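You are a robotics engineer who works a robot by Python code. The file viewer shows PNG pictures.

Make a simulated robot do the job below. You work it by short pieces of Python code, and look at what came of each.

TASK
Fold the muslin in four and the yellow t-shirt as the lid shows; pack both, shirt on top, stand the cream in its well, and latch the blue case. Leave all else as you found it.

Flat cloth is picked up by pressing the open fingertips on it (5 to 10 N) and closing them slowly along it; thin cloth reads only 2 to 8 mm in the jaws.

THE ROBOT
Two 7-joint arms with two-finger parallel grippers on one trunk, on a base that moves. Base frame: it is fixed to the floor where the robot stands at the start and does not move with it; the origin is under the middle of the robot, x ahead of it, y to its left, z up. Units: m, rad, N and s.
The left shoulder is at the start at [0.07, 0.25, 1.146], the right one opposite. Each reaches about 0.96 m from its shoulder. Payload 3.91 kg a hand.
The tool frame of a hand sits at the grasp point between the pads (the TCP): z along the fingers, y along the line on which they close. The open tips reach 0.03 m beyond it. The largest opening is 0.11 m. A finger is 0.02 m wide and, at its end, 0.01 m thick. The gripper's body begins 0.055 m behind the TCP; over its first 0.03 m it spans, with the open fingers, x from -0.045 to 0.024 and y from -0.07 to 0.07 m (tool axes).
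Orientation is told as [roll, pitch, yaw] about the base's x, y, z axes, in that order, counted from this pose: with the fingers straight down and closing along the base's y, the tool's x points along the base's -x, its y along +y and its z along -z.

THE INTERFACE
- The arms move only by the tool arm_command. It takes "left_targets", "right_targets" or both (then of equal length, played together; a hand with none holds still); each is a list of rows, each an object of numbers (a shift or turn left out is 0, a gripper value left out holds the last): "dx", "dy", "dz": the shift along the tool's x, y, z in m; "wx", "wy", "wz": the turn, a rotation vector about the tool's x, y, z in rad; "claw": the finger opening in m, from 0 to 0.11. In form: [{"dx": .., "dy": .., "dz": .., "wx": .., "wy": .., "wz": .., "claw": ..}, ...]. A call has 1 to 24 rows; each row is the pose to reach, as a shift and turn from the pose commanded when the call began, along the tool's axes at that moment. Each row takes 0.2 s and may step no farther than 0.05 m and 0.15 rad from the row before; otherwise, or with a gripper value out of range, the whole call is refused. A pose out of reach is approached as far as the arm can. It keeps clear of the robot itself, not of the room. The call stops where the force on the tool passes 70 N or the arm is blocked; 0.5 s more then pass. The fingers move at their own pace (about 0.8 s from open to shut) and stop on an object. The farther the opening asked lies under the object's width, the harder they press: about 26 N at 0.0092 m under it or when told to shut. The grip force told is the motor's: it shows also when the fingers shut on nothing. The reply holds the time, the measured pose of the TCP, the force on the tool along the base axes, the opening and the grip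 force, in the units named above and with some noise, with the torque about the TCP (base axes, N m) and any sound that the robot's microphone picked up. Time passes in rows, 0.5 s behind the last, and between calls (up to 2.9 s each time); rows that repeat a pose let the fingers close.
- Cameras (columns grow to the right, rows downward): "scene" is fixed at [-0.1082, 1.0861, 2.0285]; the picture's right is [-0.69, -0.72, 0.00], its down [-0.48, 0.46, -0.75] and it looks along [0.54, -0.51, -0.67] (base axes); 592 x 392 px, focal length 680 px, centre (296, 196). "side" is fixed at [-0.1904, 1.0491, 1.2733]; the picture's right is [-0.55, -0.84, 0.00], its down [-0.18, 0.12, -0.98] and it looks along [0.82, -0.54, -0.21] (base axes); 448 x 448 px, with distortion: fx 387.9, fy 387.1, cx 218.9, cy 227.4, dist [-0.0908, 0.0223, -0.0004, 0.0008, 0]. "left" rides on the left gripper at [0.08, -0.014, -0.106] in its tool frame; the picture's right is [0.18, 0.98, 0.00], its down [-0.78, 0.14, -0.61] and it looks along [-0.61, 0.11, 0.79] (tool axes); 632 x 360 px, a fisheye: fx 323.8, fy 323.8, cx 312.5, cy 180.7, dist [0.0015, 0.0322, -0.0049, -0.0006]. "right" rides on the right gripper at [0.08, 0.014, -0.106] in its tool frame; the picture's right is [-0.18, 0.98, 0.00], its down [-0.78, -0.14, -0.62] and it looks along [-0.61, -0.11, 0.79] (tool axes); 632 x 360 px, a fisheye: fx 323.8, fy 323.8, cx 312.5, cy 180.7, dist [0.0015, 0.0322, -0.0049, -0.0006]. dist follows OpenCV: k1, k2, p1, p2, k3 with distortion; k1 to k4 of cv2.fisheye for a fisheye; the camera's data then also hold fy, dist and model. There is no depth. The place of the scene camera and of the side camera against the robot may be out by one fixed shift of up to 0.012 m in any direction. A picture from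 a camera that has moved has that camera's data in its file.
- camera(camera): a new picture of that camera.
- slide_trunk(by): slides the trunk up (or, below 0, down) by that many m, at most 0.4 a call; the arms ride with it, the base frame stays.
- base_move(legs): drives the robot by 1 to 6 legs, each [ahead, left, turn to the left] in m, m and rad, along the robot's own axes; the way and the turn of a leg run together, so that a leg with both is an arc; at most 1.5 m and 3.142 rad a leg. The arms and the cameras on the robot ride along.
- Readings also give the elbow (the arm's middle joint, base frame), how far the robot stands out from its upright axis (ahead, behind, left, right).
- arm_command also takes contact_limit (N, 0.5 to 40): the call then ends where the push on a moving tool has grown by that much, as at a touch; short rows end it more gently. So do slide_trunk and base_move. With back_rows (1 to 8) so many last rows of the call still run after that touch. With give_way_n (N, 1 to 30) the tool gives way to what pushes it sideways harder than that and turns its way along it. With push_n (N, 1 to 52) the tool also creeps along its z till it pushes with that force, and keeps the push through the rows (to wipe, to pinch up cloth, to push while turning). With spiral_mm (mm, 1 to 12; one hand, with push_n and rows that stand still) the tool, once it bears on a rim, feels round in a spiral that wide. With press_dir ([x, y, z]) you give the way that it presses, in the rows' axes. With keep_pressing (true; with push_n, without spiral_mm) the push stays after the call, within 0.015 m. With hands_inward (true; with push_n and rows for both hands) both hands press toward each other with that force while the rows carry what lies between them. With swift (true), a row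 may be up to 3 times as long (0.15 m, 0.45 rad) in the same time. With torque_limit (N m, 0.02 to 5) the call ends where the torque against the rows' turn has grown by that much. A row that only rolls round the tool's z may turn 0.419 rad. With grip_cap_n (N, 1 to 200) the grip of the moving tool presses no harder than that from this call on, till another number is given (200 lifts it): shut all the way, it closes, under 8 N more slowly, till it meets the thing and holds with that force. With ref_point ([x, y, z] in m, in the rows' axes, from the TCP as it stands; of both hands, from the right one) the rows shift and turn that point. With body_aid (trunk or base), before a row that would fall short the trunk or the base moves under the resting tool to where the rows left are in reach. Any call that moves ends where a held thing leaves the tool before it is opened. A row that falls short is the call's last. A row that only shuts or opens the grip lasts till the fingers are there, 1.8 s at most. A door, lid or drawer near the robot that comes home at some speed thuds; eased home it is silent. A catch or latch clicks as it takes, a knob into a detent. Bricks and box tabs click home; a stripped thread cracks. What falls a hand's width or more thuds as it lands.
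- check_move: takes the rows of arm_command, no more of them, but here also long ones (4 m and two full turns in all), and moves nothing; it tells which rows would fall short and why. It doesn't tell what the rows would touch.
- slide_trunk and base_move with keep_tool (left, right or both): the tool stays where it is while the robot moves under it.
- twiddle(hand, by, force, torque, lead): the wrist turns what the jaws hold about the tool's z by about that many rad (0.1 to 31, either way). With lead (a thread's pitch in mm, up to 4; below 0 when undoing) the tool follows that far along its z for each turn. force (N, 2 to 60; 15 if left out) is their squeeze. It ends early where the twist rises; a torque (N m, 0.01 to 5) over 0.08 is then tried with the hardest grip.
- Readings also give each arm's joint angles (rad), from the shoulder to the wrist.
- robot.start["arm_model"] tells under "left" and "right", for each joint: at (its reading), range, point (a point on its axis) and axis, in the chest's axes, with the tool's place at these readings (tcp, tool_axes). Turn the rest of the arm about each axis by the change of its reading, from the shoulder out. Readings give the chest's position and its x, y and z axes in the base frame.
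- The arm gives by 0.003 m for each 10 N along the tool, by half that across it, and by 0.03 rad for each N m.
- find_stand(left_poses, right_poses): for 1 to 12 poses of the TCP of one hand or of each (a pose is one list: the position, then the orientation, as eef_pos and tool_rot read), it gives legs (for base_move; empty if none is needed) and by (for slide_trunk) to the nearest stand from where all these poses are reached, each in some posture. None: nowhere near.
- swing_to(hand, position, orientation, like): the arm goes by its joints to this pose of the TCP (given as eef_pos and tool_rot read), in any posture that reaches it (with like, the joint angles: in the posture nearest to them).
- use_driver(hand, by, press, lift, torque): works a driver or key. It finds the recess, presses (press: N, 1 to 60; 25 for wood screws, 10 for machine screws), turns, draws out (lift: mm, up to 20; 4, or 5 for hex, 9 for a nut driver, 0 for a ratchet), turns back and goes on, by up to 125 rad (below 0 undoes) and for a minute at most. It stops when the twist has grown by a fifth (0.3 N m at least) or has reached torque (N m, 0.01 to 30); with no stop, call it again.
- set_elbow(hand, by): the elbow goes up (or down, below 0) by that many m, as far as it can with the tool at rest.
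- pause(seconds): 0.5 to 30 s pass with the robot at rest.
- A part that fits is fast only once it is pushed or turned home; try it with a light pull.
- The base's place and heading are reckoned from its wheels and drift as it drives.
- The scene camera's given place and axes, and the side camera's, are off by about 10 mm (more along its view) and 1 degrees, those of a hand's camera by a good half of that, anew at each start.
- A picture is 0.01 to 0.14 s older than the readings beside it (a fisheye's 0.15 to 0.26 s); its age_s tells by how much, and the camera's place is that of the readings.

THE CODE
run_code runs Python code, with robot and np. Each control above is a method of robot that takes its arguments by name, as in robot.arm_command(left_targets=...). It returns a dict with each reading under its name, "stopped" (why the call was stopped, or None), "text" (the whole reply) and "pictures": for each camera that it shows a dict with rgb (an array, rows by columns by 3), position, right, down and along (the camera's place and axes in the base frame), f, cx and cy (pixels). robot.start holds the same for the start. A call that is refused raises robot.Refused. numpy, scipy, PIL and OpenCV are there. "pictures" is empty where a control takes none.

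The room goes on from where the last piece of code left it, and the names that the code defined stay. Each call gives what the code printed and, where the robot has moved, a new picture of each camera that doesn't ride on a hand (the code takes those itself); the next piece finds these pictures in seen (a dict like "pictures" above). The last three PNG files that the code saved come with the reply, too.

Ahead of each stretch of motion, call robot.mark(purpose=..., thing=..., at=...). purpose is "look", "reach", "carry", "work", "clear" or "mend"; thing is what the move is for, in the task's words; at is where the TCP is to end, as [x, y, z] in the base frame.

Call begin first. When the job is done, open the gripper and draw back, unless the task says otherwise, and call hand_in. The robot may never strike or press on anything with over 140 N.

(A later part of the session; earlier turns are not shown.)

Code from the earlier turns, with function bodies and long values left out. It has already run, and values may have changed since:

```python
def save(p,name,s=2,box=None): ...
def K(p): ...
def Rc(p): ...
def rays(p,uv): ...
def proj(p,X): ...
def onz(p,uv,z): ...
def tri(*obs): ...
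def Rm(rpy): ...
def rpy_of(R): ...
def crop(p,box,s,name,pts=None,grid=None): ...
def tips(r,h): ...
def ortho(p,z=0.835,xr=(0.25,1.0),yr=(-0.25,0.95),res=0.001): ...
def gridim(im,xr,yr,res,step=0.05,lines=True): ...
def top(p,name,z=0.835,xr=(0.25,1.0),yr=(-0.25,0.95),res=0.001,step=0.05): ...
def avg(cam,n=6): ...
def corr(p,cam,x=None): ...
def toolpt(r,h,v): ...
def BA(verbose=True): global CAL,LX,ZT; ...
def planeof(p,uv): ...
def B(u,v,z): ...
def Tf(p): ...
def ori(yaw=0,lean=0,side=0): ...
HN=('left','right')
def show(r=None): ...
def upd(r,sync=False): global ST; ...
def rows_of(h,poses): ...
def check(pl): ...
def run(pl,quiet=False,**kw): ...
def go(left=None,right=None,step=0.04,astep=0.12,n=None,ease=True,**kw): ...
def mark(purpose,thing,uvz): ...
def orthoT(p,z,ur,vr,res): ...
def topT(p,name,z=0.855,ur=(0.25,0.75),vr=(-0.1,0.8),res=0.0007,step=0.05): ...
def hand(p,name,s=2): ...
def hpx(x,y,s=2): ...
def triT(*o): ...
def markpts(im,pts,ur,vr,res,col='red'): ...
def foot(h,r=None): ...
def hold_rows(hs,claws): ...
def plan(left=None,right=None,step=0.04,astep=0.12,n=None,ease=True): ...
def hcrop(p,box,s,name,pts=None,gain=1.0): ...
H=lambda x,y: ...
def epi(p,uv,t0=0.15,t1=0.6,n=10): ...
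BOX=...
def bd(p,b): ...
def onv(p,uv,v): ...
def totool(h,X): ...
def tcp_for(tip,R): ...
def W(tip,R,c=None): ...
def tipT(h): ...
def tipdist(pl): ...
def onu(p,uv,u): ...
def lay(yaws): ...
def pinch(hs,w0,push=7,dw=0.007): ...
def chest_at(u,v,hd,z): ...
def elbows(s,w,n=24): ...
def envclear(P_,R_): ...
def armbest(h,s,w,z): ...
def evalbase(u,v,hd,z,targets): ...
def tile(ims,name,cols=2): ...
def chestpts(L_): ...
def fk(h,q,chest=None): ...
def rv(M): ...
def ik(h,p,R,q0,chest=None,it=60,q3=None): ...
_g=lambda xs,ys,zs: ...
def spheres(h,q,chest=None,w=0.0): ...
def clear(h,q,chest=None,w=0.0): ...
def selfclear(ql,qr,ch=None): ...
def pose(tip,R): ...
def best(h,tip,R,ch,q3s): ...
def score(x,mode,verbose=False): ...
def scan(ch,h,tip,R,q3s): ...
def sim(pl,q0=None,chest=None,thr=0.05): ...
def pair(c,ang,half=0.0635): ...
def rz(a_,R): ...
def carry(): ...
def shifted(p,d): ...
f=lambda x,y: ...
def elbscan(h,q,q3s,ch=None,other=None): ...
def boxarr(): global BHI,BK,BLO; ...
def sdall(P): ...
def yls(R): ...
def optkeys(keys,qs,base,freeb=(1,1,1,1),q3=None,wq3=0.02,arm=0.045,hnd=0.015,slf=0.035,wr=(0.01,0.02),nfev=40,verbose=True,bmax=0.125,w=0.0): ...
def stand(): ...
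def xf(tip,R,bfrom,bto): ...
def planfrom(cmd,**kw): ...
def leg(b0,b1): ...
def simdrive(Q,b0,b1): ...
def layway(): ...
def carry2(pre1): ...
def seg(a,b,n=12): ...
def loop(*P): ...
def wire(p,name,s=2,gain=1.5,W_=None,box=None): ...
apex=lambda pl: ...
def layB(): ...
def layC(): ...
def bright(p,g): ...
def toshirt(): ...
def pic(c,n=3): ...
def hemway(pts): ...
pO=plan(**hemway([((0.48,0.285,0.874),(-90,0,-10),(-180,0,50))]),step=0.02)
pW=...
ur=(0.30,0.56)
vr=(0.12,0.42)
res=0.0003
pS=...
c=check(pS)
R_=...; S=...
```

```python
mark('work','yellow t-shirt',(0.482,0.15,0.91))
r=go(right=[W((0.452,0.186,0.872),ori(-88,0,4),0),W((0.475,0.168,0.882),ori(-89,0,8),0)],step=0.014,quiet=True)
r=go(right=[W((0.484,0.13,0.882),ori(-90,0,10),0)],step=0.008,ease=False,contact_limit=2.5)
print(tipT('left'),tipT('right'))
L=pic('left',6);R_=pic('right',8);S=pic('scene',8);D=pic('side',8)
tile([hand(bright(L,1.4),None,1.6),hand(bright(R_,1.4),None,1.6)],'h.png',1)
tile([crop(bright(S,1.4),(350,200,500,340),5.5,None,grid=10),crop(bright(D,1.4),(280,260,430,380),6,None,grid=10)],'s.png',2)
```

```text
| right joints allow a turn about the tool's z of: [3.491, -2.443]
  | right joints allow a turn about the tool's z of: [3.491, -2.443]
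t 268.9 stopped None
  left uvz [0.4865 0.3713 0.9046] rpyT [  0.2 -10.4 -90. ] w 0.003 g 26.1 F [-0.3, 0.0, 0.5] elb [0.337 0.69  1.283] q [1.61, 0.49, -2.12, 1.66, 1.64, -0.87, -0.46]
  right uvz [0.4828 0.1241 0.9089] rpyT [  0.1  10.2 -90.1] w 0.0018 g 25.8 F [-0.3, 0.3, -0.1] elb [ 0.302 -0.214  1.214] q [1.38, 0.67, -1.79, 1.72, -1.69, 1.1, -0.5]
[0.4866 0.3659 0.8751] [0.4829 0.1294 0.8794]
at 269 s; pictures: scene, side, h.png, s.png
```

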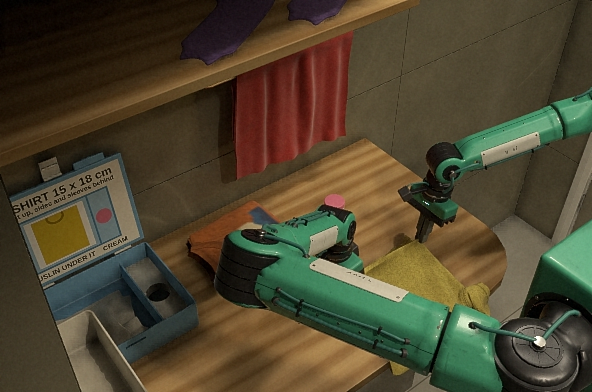

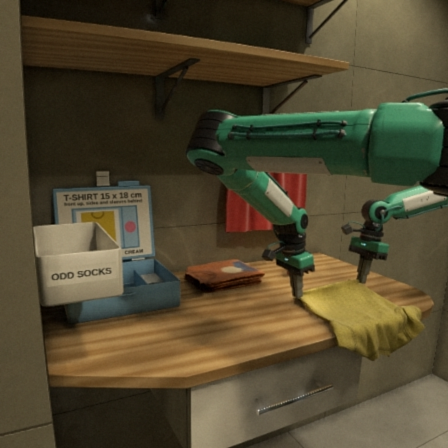

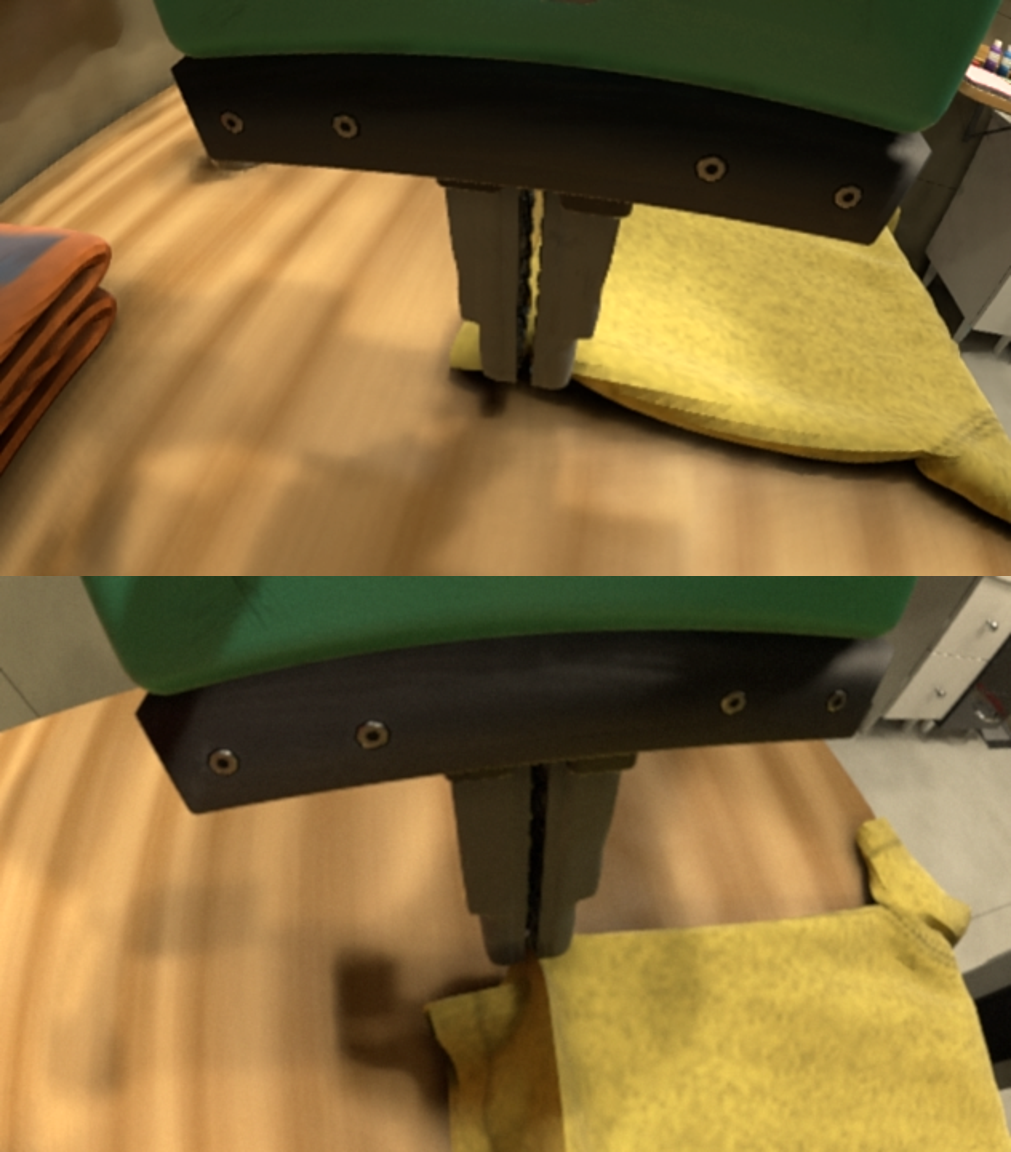

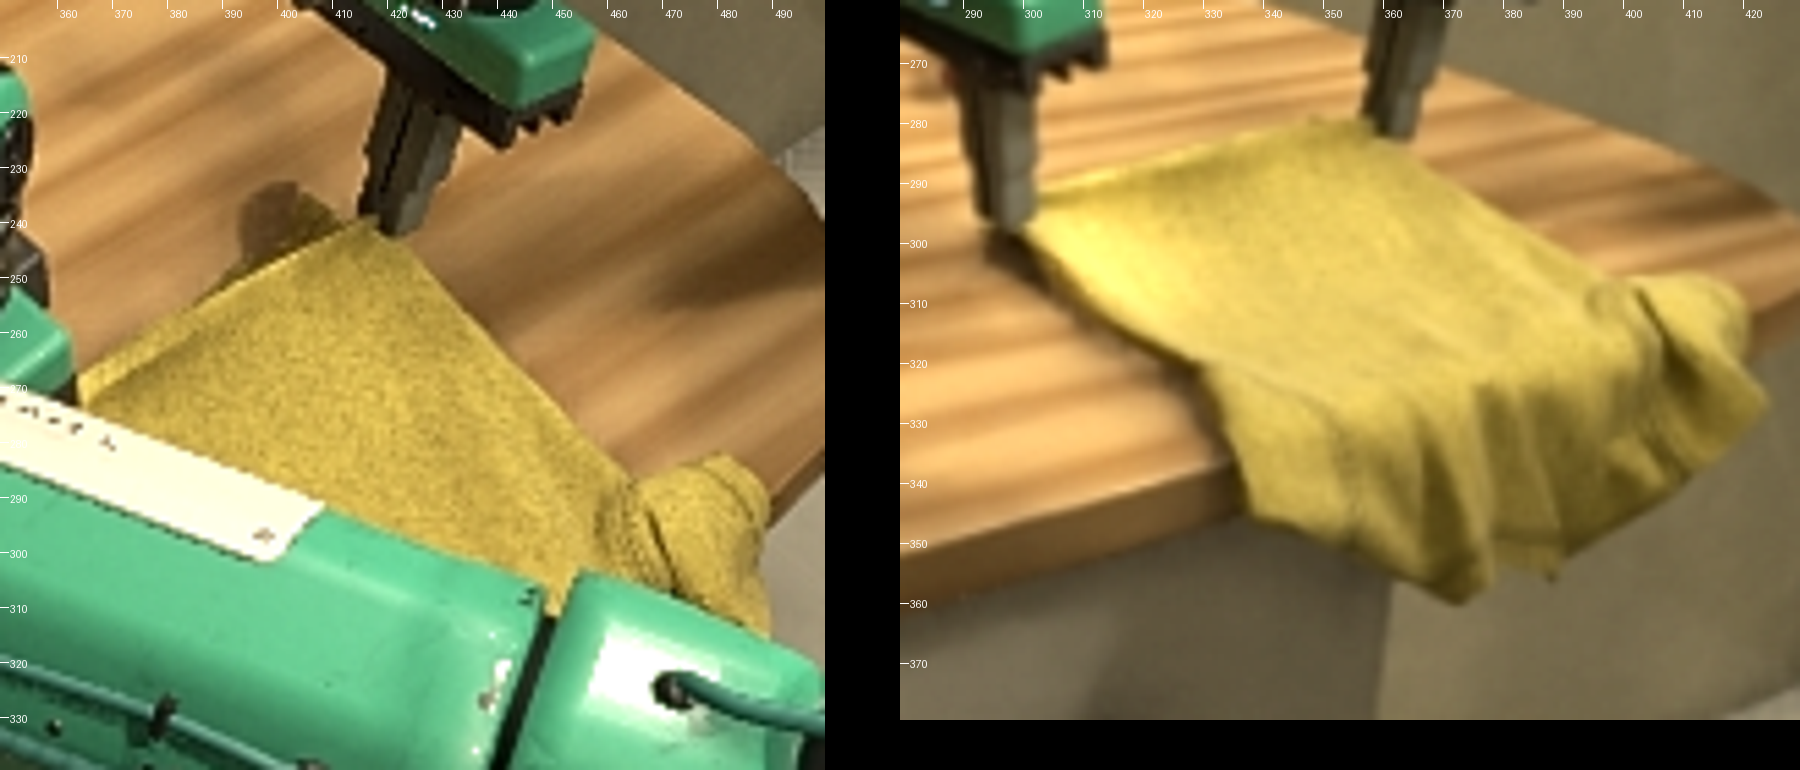

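```python
L=pic('left',10);D=pic('side',16);S=pic('scene',10)
hcrop(L,(480,200,632,360),6,'l.png',gain=1.6)
crop(bright(D,1.6),(315,295,430,370),11,'d.png',grid=10)
crop(bright(S,1.6),(360,340,450,392),10,'s.png',grid=10)
print('armpit L',triT((L,H(573,290)),(D,(330.5,321))))
print('armpit R',triT((R_,H(878/1.6,(905-576)/1.6)),(S,(462,286.5))))
```

```text
armpit L (array([0.3449, 0.377 , 0.8595]), [0.002, 0.002])
armpit R (array([0.3322, 0.1426, 0.8584]), [0.0024, 0.0024])
at 269 s; pictures: l.png, d.png, s.png
```

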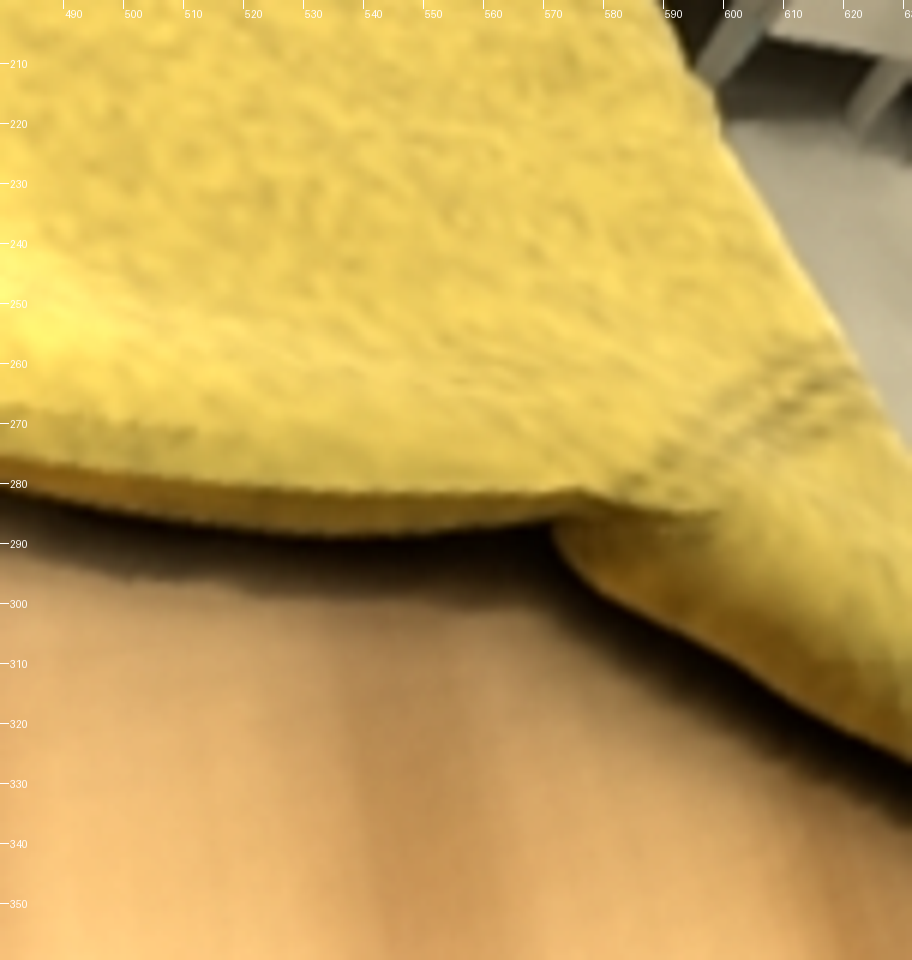

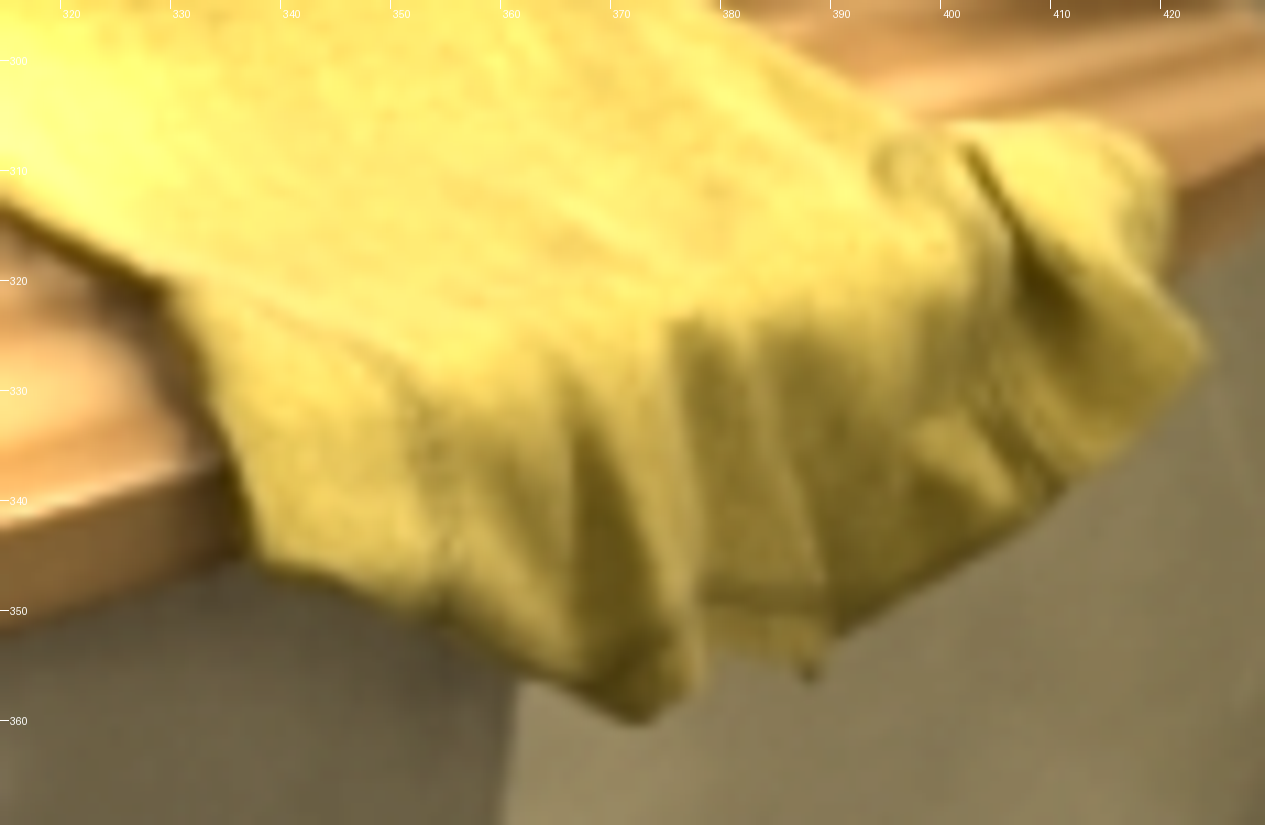

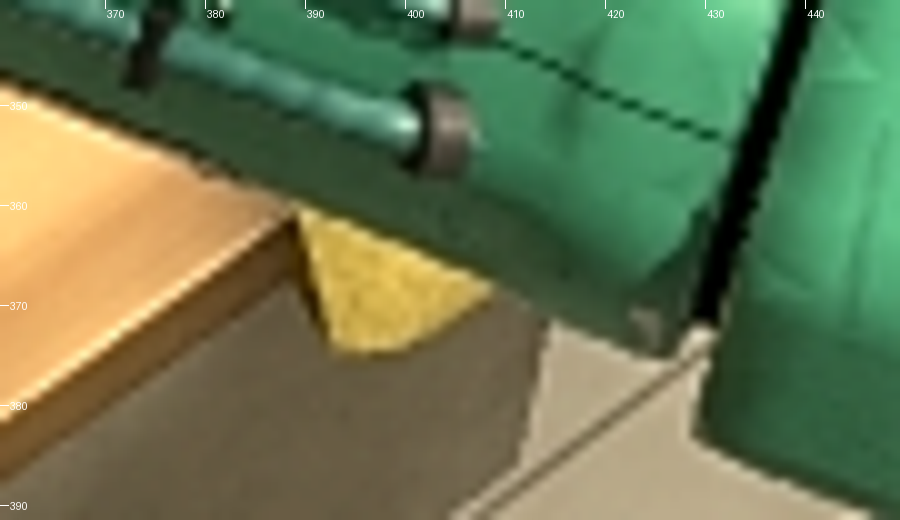

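```python
pO=plan(left=[W((0.55,0.372,0.874),ori(-90,0,-10),0),W((0.604,0.378,0.864),ori(-90,0,-10),0)],right=[W((0.548,0.135,0.877),ori(-90,0,10),0),W((0.603,0.141,0.863),ori(-90,0,10),0)],step=0.02)
pR=planfrom({h:pO[h][-1] for h in HN},left=[W((0.604,0.378,0.864),ori(-90,0,-10),0.03)],right=[W((0.603,0.141,0.863),ori(-90,0,10),0.03)],n=3,ease=False)
pW=planfrom({h:pR[h][-1] for h in HN},left=[W((0.602,0.385,0.90),ori(-90,0,-10),0.035),W((0.53,0.43,0.96),ori(-85,0,-8),0.04),W((0.43,0.46,0.97),ori(-75,0,-5),0.044)],
     right=[W((0.601,0.135,0.90),ori(-92,0,10),0.035),W((0.53,0.10,0.96),ori(-130,0,8),0.04),W((0.45,0.085,0.97),ori(-175,0,5),0.044)],step=0.03,astep=0.14)
pS={h:pO[h]+pR[h]+pW[h] for h in HN}
print(len(pS['left']));Q2=sim(pS);c=check(pS)
if 'every row' in c['text']:
    mark('work','yellow t-shirt',(0.603,0.26,0.893))
    r=run({h:pO[h]+pR[h] for h in HN})
    mark('reach','yellow t-shirt',(0.44,0.27,1.0))
    r=run(pW)
    L=pic('left',8);R_=pic('right',8);S=pic('scene',8);D=pic('side',8)
    ur=(0.27,0.68);vr=(0.02,0.50);res=0.0008
    tile([topT(bright(p,1.4),None,0.858,ur,vr,res,0.05) for p in (L,R_,S)],'top.png',3)
    tile([hand(bright(L,1.4),None,1.6),hand(bright(R_,1.4),None,1.6)],'h.png',1)
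    crop(bright(D,1.4),(250,240,420,350),7,'d.png',grid=10)
```

```text
25
left elbow [0.27 0.77 1.35] q [ 1.84  0.74 -2.17  1.96  1.65 -1.03 -0.18] err 0.0002 lim {} {'orange': (0.023, 'finger')}
right elbow [ 0.28 -0.25  1.27] q [ 1.54  0.79 -1.78  1.9  -1.63  1.29  1.04] err 0.0002 lim {} {}
  self (0.132, 'body', 'cam')
check: every row is in reach
  | left joints allow a turn about the tool's z of: [2.094, -4.014] / right joints allow a turn about the tool's z of: [3.84, -2.094]
t 271.6 stopped None
  left uvz [0.6043 0.382  0.8933] rpyT [ -0.2  -9.8 -90.2] w 0.03 g 0.0 F [-0.3, 0.2, 0.4] elb [0.355 0.642 1.243] q [1.49, 0.36, -2.0, 1.18, 1.82, -1.0, -0.84]
  right uvz [0.6018 0.1349 0.8899] rpyT [ -0.1  10.2 -90.1] w 0.0296 g 0.0 F [-0.2, 0.3, 0.5] elb [ 0.34  -0.139  1.196] q [1.35, 0.45, -1.73, 1.22, -1.54, 1.13, -0.81]
  | left joints allow a turn about the tool's z of: [2.793, -3.142] / right joints allow a turn about the tool's z of: [1.92, -4.014]
t 275.0 stopped None
  left uvz [0.43   0.4623 1.0007] rpyT [ -1.3  -4.7 -75.3] w 0.0432 g 0.0 F [0.0, 0.4, 0.1] elb [0.273 0.776 1.353] q [1.84, 0.74, -2.16, 1.97, 1.64, -1.04, -0.18]
  right uvz [0.4488 0.0817 0.9975] rpyT [  -5.     0.5 -175.3] w 0.0436 g 0.2 F [-0.1, -0.3, 0.2] elb [ 0.276 -0.255  1.268] q [1.54, 0.8, -1.78, 1.92, -1.64, 1.28, 1.05]
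at 275 s; pictures: scene, side, top.png, h.png, d.png
```

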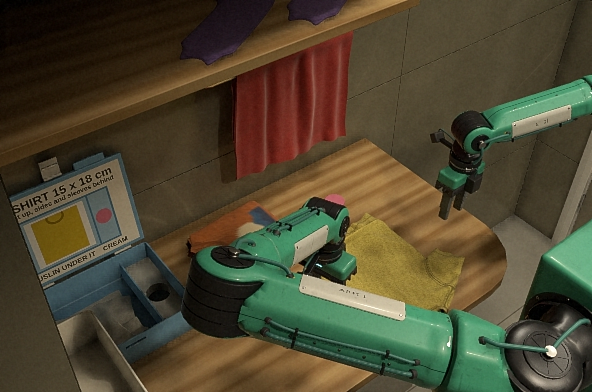

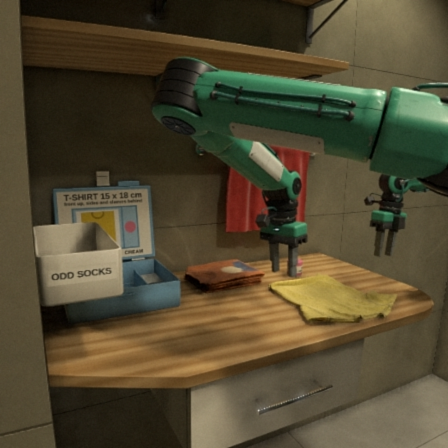

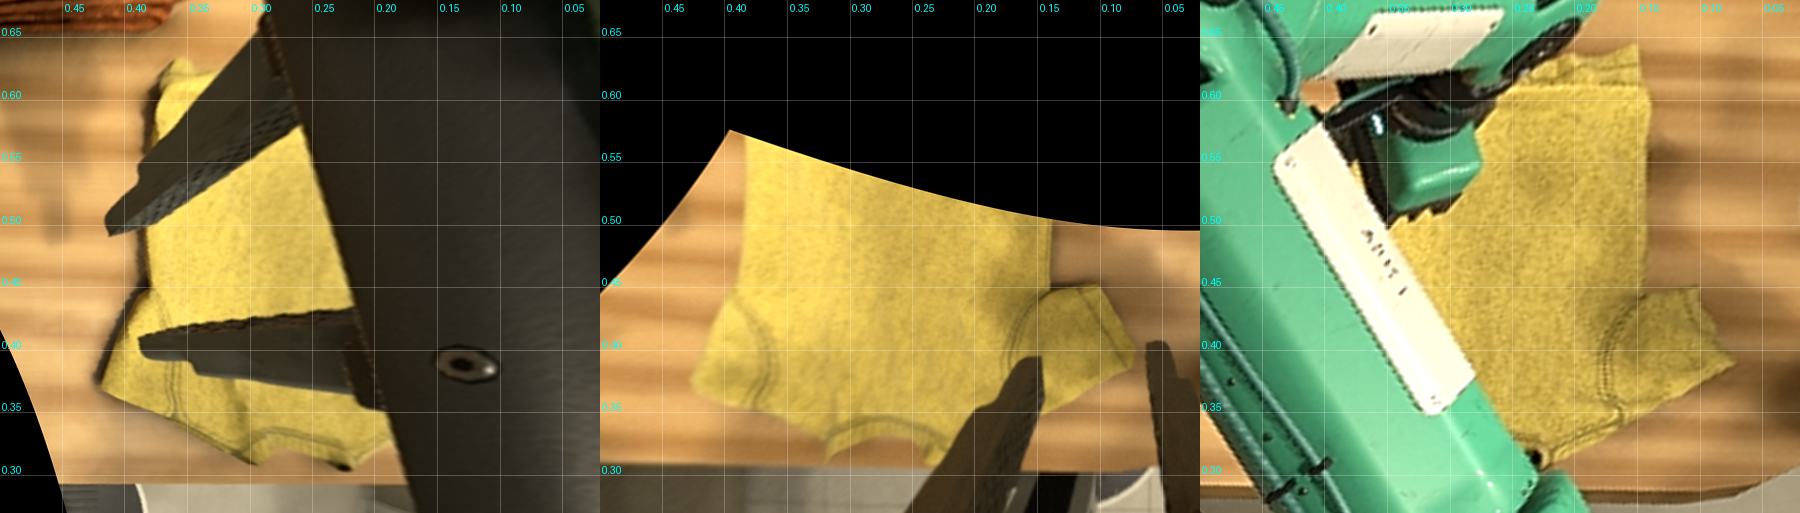

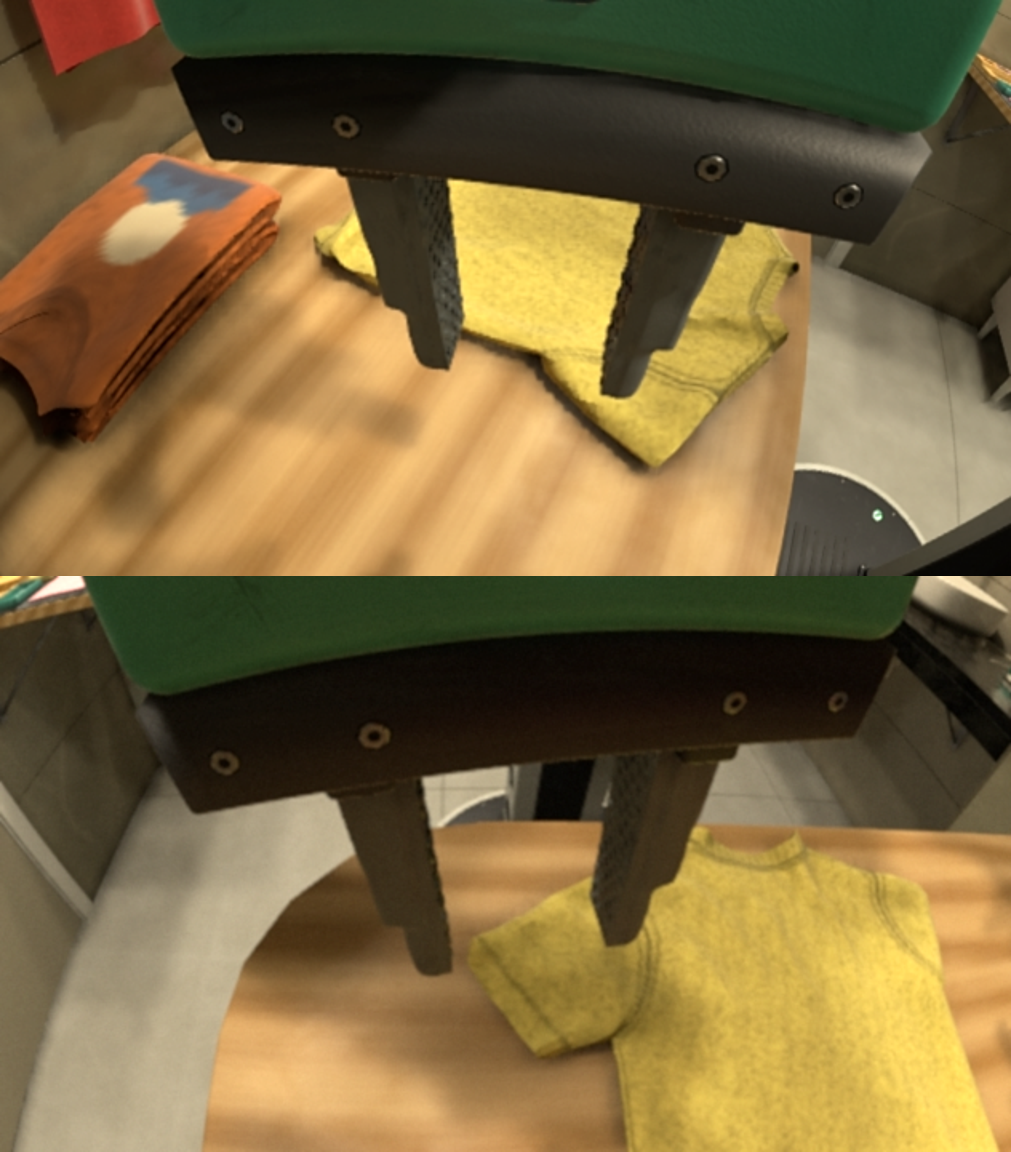

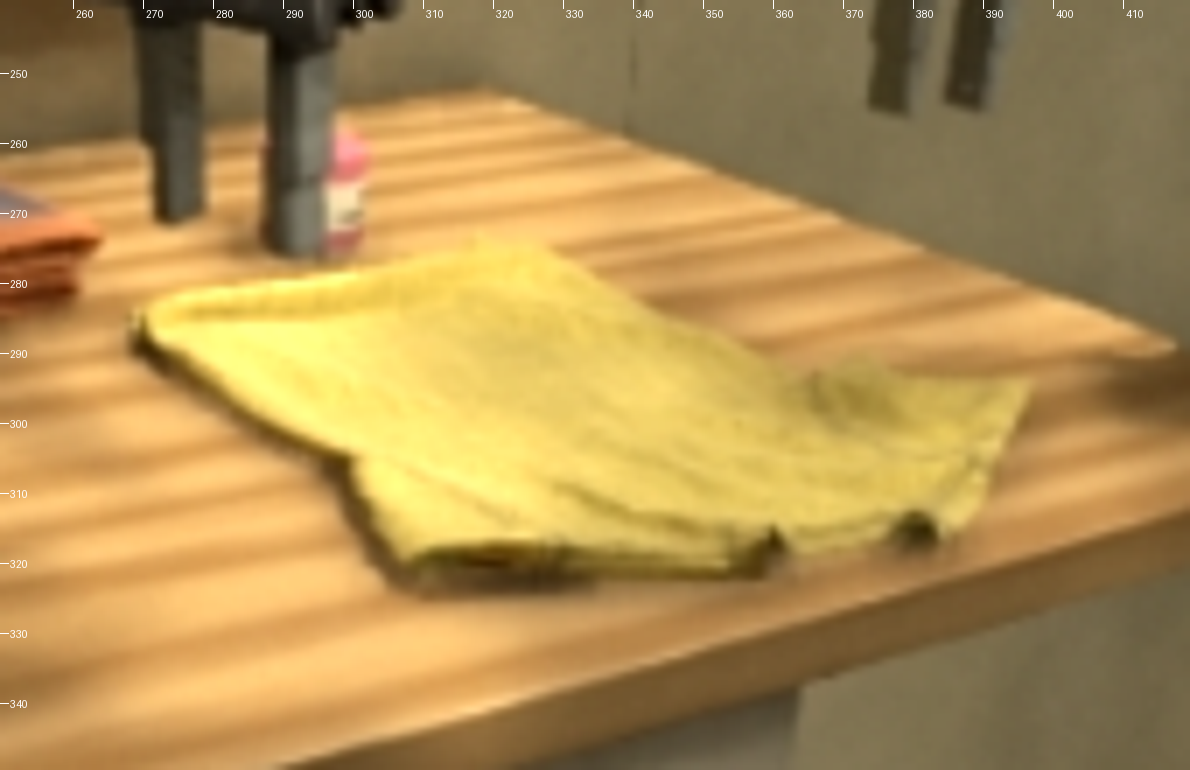

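```python
SF=(L,R_,S)
pS=plan(left=[W((0.425,0.28,0.955),ori(-70,0,-5),0.044),W((0.42,0.125,0.925),ori(-65,0,-5),0.044),W((0.4175,0.095,0.888),ori(-64,0,-5),0.044)],
        right=[W((0.53,0.075,0.955),ori(-178,0,22),0.036),W((0.595,0.09,0.91),ori(-180,0,42),0.03),W((0.605,0.112,0.884),ori(-180,0,48),0.03)],step=0.035)
print(len(pS['left']));Q2=sim(pS);c=check(pS)
if 'every row' in c['text']:
    mark('reach','yellow t-shirt',(0.51,0.11,0.90))
    r=run(pS)
    L=pic('left',8);R_=pic('right',10);S=pic('scene',8)
    ur=(0.35,0.49);vr=(0.03,0.19);res=0.00025
    markpts(topT(bright(L,1.5),None,0.86,ur,vr,res,0.02),foot('left'),ur,vr,res).save('top.png')
    hand(bright(R_,1.4),'h.png')
    hcrop(R_,(280,170,470,330),6,'r.png',gain=1.5)
```

```text
13
left elbow [0.37 0.44 1.27] q [ 1.57 -0.14 -2.04  1.38  1.67 -1.02  0.37] err 0.0 lim {} {}
right elbow [ 0.28 -0.2   1.14] q [ 1.12  0.63 -1.43  1.11 -0.97  1.02  0.12] err 0.0 lim {} {}
  self (0.086, 'body', 'body')
check: every row is in reach
  | left joints allow a turn about the tool's z of: [3.316, -2.618] / right joints allow a turn about the tool's z of: [3.491, -3.142]
t 278.2 stopped None
  left uvz [0.4167 0.0965 0.9172] rpyT [ -2.3  -4.5 -64.3] w 0.0432 g 0.1 F [-0.1, 0.3, 0.4] elb [0.371 0.443 1.275] q [1.58, -0.14, -2.05, 1.4, 1.68, -1.01, 0.38]
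  right uvz [0.6039 0.088  0.9012] rpyT [-48.1   0.  179.9] w 0.0316 g 0.1 F [-1.1, -0.2, 0.5] elb [ 0.281 -0.208  1.138] q [1.12, 0.65, -1.44, 1.14, -0.97, 1.0, 0.13]
at 278 s; pictures: scene, side, top.png, h.png, r.png
```

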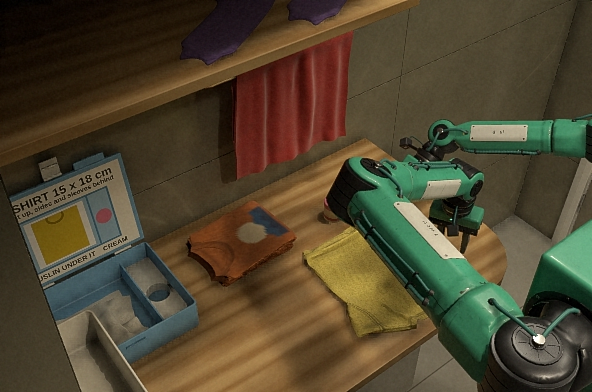

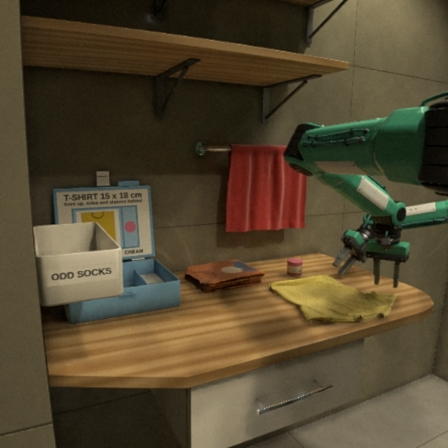

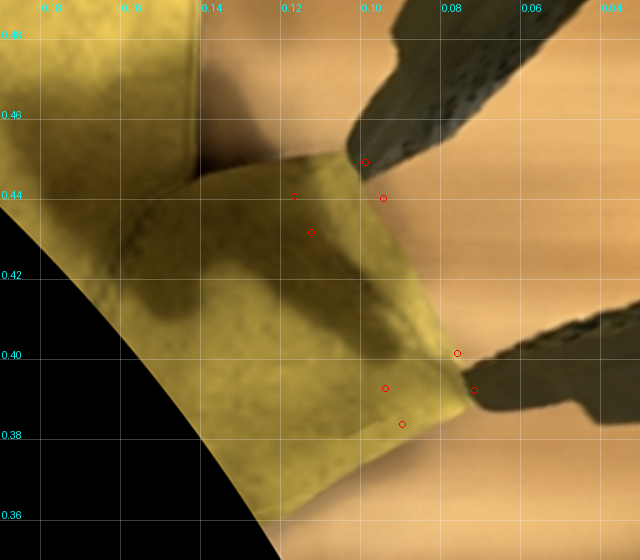

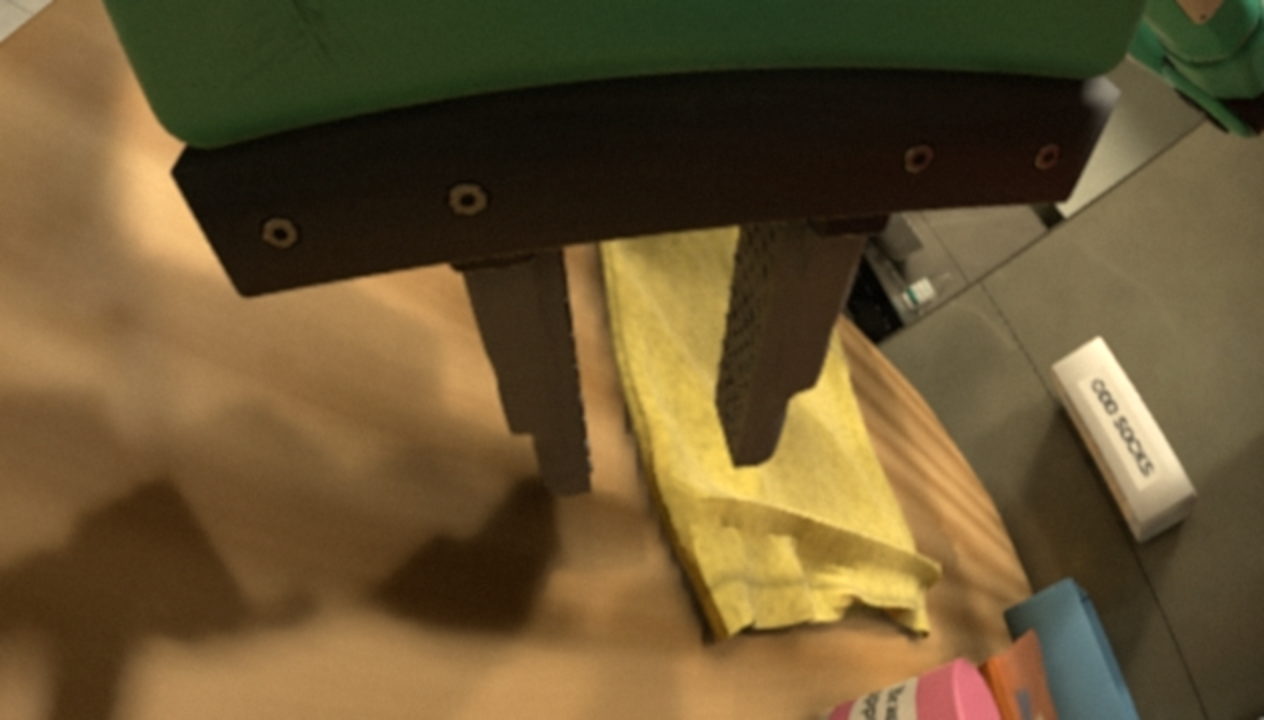

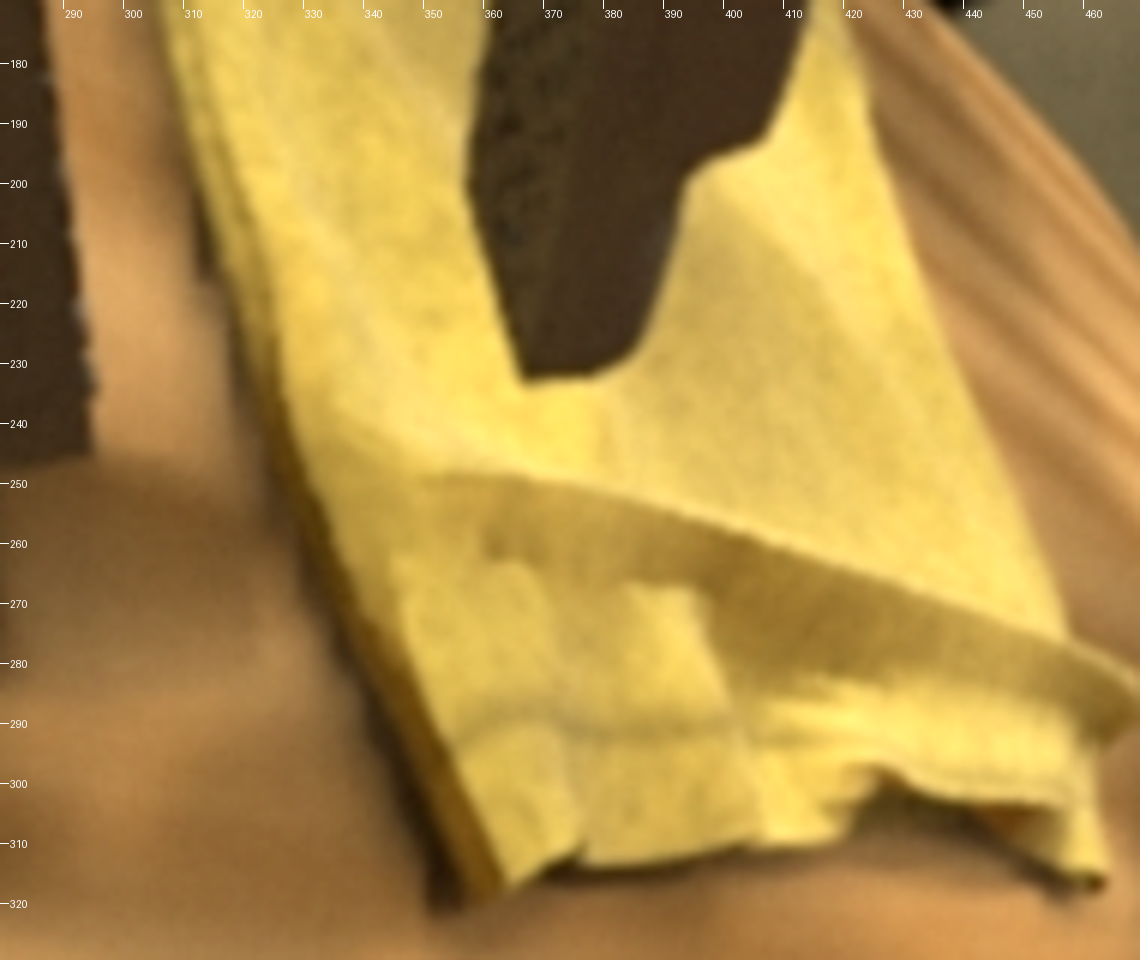

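```python
S0=SF[2]
for z in (0.853,0.858,0.863,0.868): print(z,Tf(onz(R_,[H(363,317),H(345,275),H(330,245),H(312,190),H(351,319)],z)).round(3).tolist())
print(Tf(R_['position']),foot('right'))
crop(bright(S0,1.5),(345,200,425,260),13,'s.png',grid=5,pts=[onz(R_,[H(363,317)],z)[0] for z in (0.853,0.858,0.863,0.868)])
ur=(0.28,0.68);vr=(0.10,0.46);res=0.0004
topT(bright(S,1.5),'top.png',0.858,ur,vr,res,0.02)
```

```text
0.853 [[0.638, 0.166, 0.853], [0.611, 0.158, 0.853], [0.592, 0.149, 0.853], [0.553, 0.142, 0.853], [0.639, 0.153, 0.853]]
0.858 [[0.64, 0.158, 0.858], [0.614, 0.15, 0.858], [0.596, 0.142, 0.858], [0.559, 0.136, 0.858], [0.641, 0.146, 0.858]]
0.863 [[0.642, 0.15, 0.863], [0.617, 0.143, 0.863], [0.601, 0.135, 0.863], [0.565, 0.129, 0.863], [0.643, 0.139, 0.863]]
0.868 [[0.643, 0.142, 0.868], [0.621, 0.135, 0.868], [0.605, 0.128, 0.868], [0.571, 0.122, 0.868], [0.645, 0.131, 0.868]]
[0.6774 0.001  0.9563] [array([0.5939, 0.0998, 0.8694]), array([0.5939, 0.0931, 0.862 ]), array([0.6139, 0.0998, 0.8694]), array([0.6139, 0.0931, 0.862 ]), array([0.5939, 0.1209, 0.8929]), array([0.5939, 0.1276, 0.9003]), array([0.6139, 0.1209, 0.8929]), array([0.6139, 0.1276, 0.9003])]
at 278 s; pictures: s.png, top.png
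```

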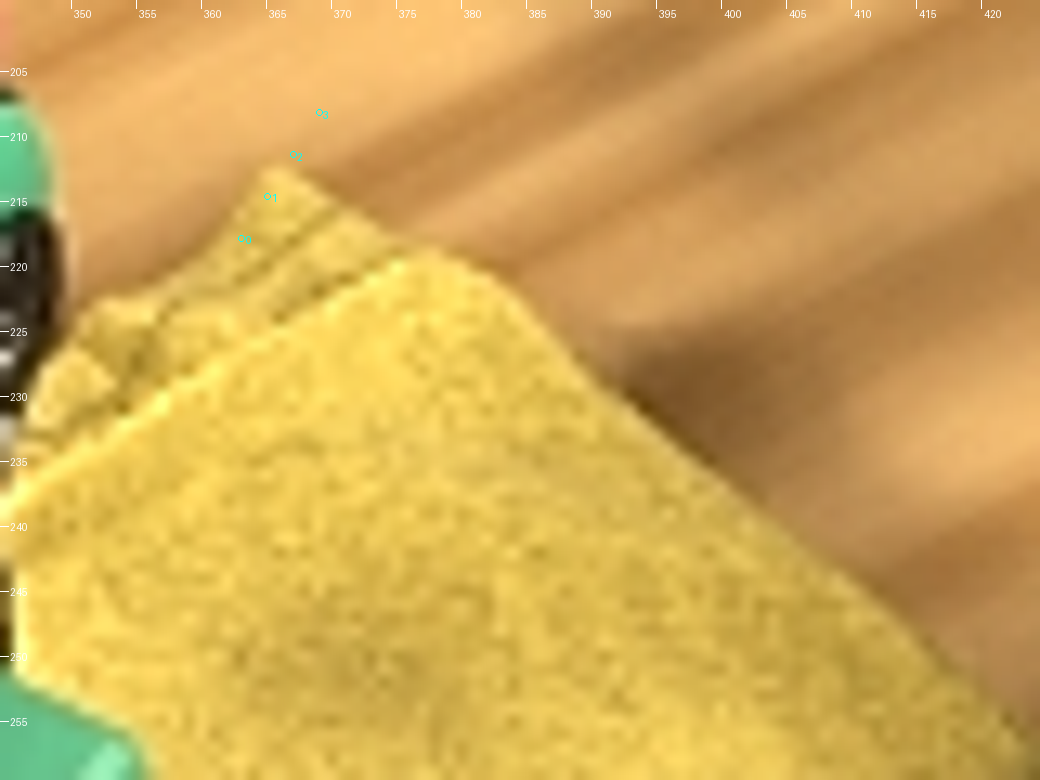

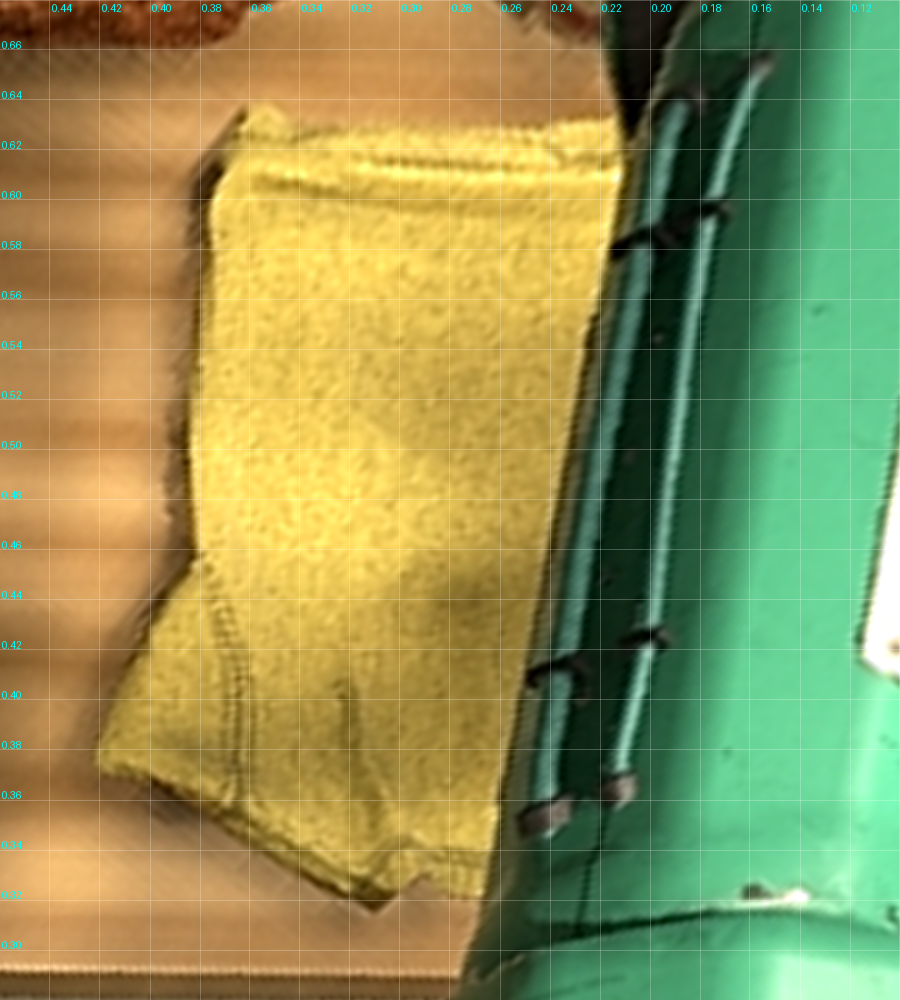

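```python
import inspect
show()
```

```text
t 278.2 stopped None
  left uvz [0.4167 0.0965 0.9172] rpyT [ -2.3  -4.5 -64.3] w 0.0432 g 0.1 F [-0.1, 0.3, 0.4] elb [0.371 0.443 1.275] q [1.58, -0.14, -2.05, 1.4, 1.68, -1.01, 0.38]
  right uvz [0.6039 0.088  0.9012] rpyT [-48.1   0.  179.9] w 0.0316 g 0.1 F [-1.1, -0.2, 0.5] elb [ 0.281 -0.208  1.138] q [1.12, 0.65, -1.44, 1.14, -0.97, 1.0, 0.13]
at 278 s; pictures: none, as the robot has not moved
```

```python
print(BOX)
PS=pic('scene');PD=pic('side');PL=pic('left');PR=pic('right')
a=topT(PS,'a.png',ur=(0.25,0.75),vr=(-0.02,0.5))
hand(PL,'l.png');hand(PR,'r.png')
```

```text
{'bin': ([0.333, 0.871, 1.015], [0.578, 1.02, 1.106]), 'wall': ([0.06, 1.008, 0], [1.0, 1.2, 2.5]), 'shelf': ([0.505, 0.2, 1.49], [0.9, 1.1, 1.53]), 'table': ([0.3, -0.07, 0.81], [0.9, 1.1, 0.851]), 'back': ([0.885, -1.5, 0], [1.2, 1.2, 2.5]), 'bracket': ([0.58, 0.6, 1.47], [0.9, 0.635, 1.5]), 'strut': ([0.74, 0.605, 1.36], [0.9, 0.63, 1.5]), 'cfront': ([0.607, 0.656, 0.85], [0.616, 0.944, 0.925]), 'cback': ([0.831, 0.656, 0.85], [0.84, 0.944, 0.93]), 'cleft': ([0.612, 0.94, 0.85], [0.835, 0.944, 0.925]), 'cright': ([0.612, 0.656, 0.85], [0.835, 0.66, 0.925]), 'div': ([0.612, 0.66, 0.85], [0.835, 0.728, 0.902]), 'orange': ([0.657, 0.335, 0.85], [0.86, 0.57, 0.887]), 'lid0': ([0.834, 0.654, 0.93], [0.9, 0.944, 0.984]), 'lid1': ([0.8434999999999999, 0.654, 0.9840000000000001], [0.9, 0.944, 1.038]), 'lid2': ([0.853, 0.654, 1.038], [0.9, 0.944, 1.092]), 'lid3': ([0.8624999999999999, 0.654, 1.092], [0.9, 0.944, 1.146]), 'lid4': ([0.872, 0.654, 1.1460000000000001], [0.9, 0.944, 1.2]), 'towel': ([0.8, 0.05, 0.98], [0.9, 0.5, 1.29])}
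at 278 s; pictures: a.png, l.png, r.png
```

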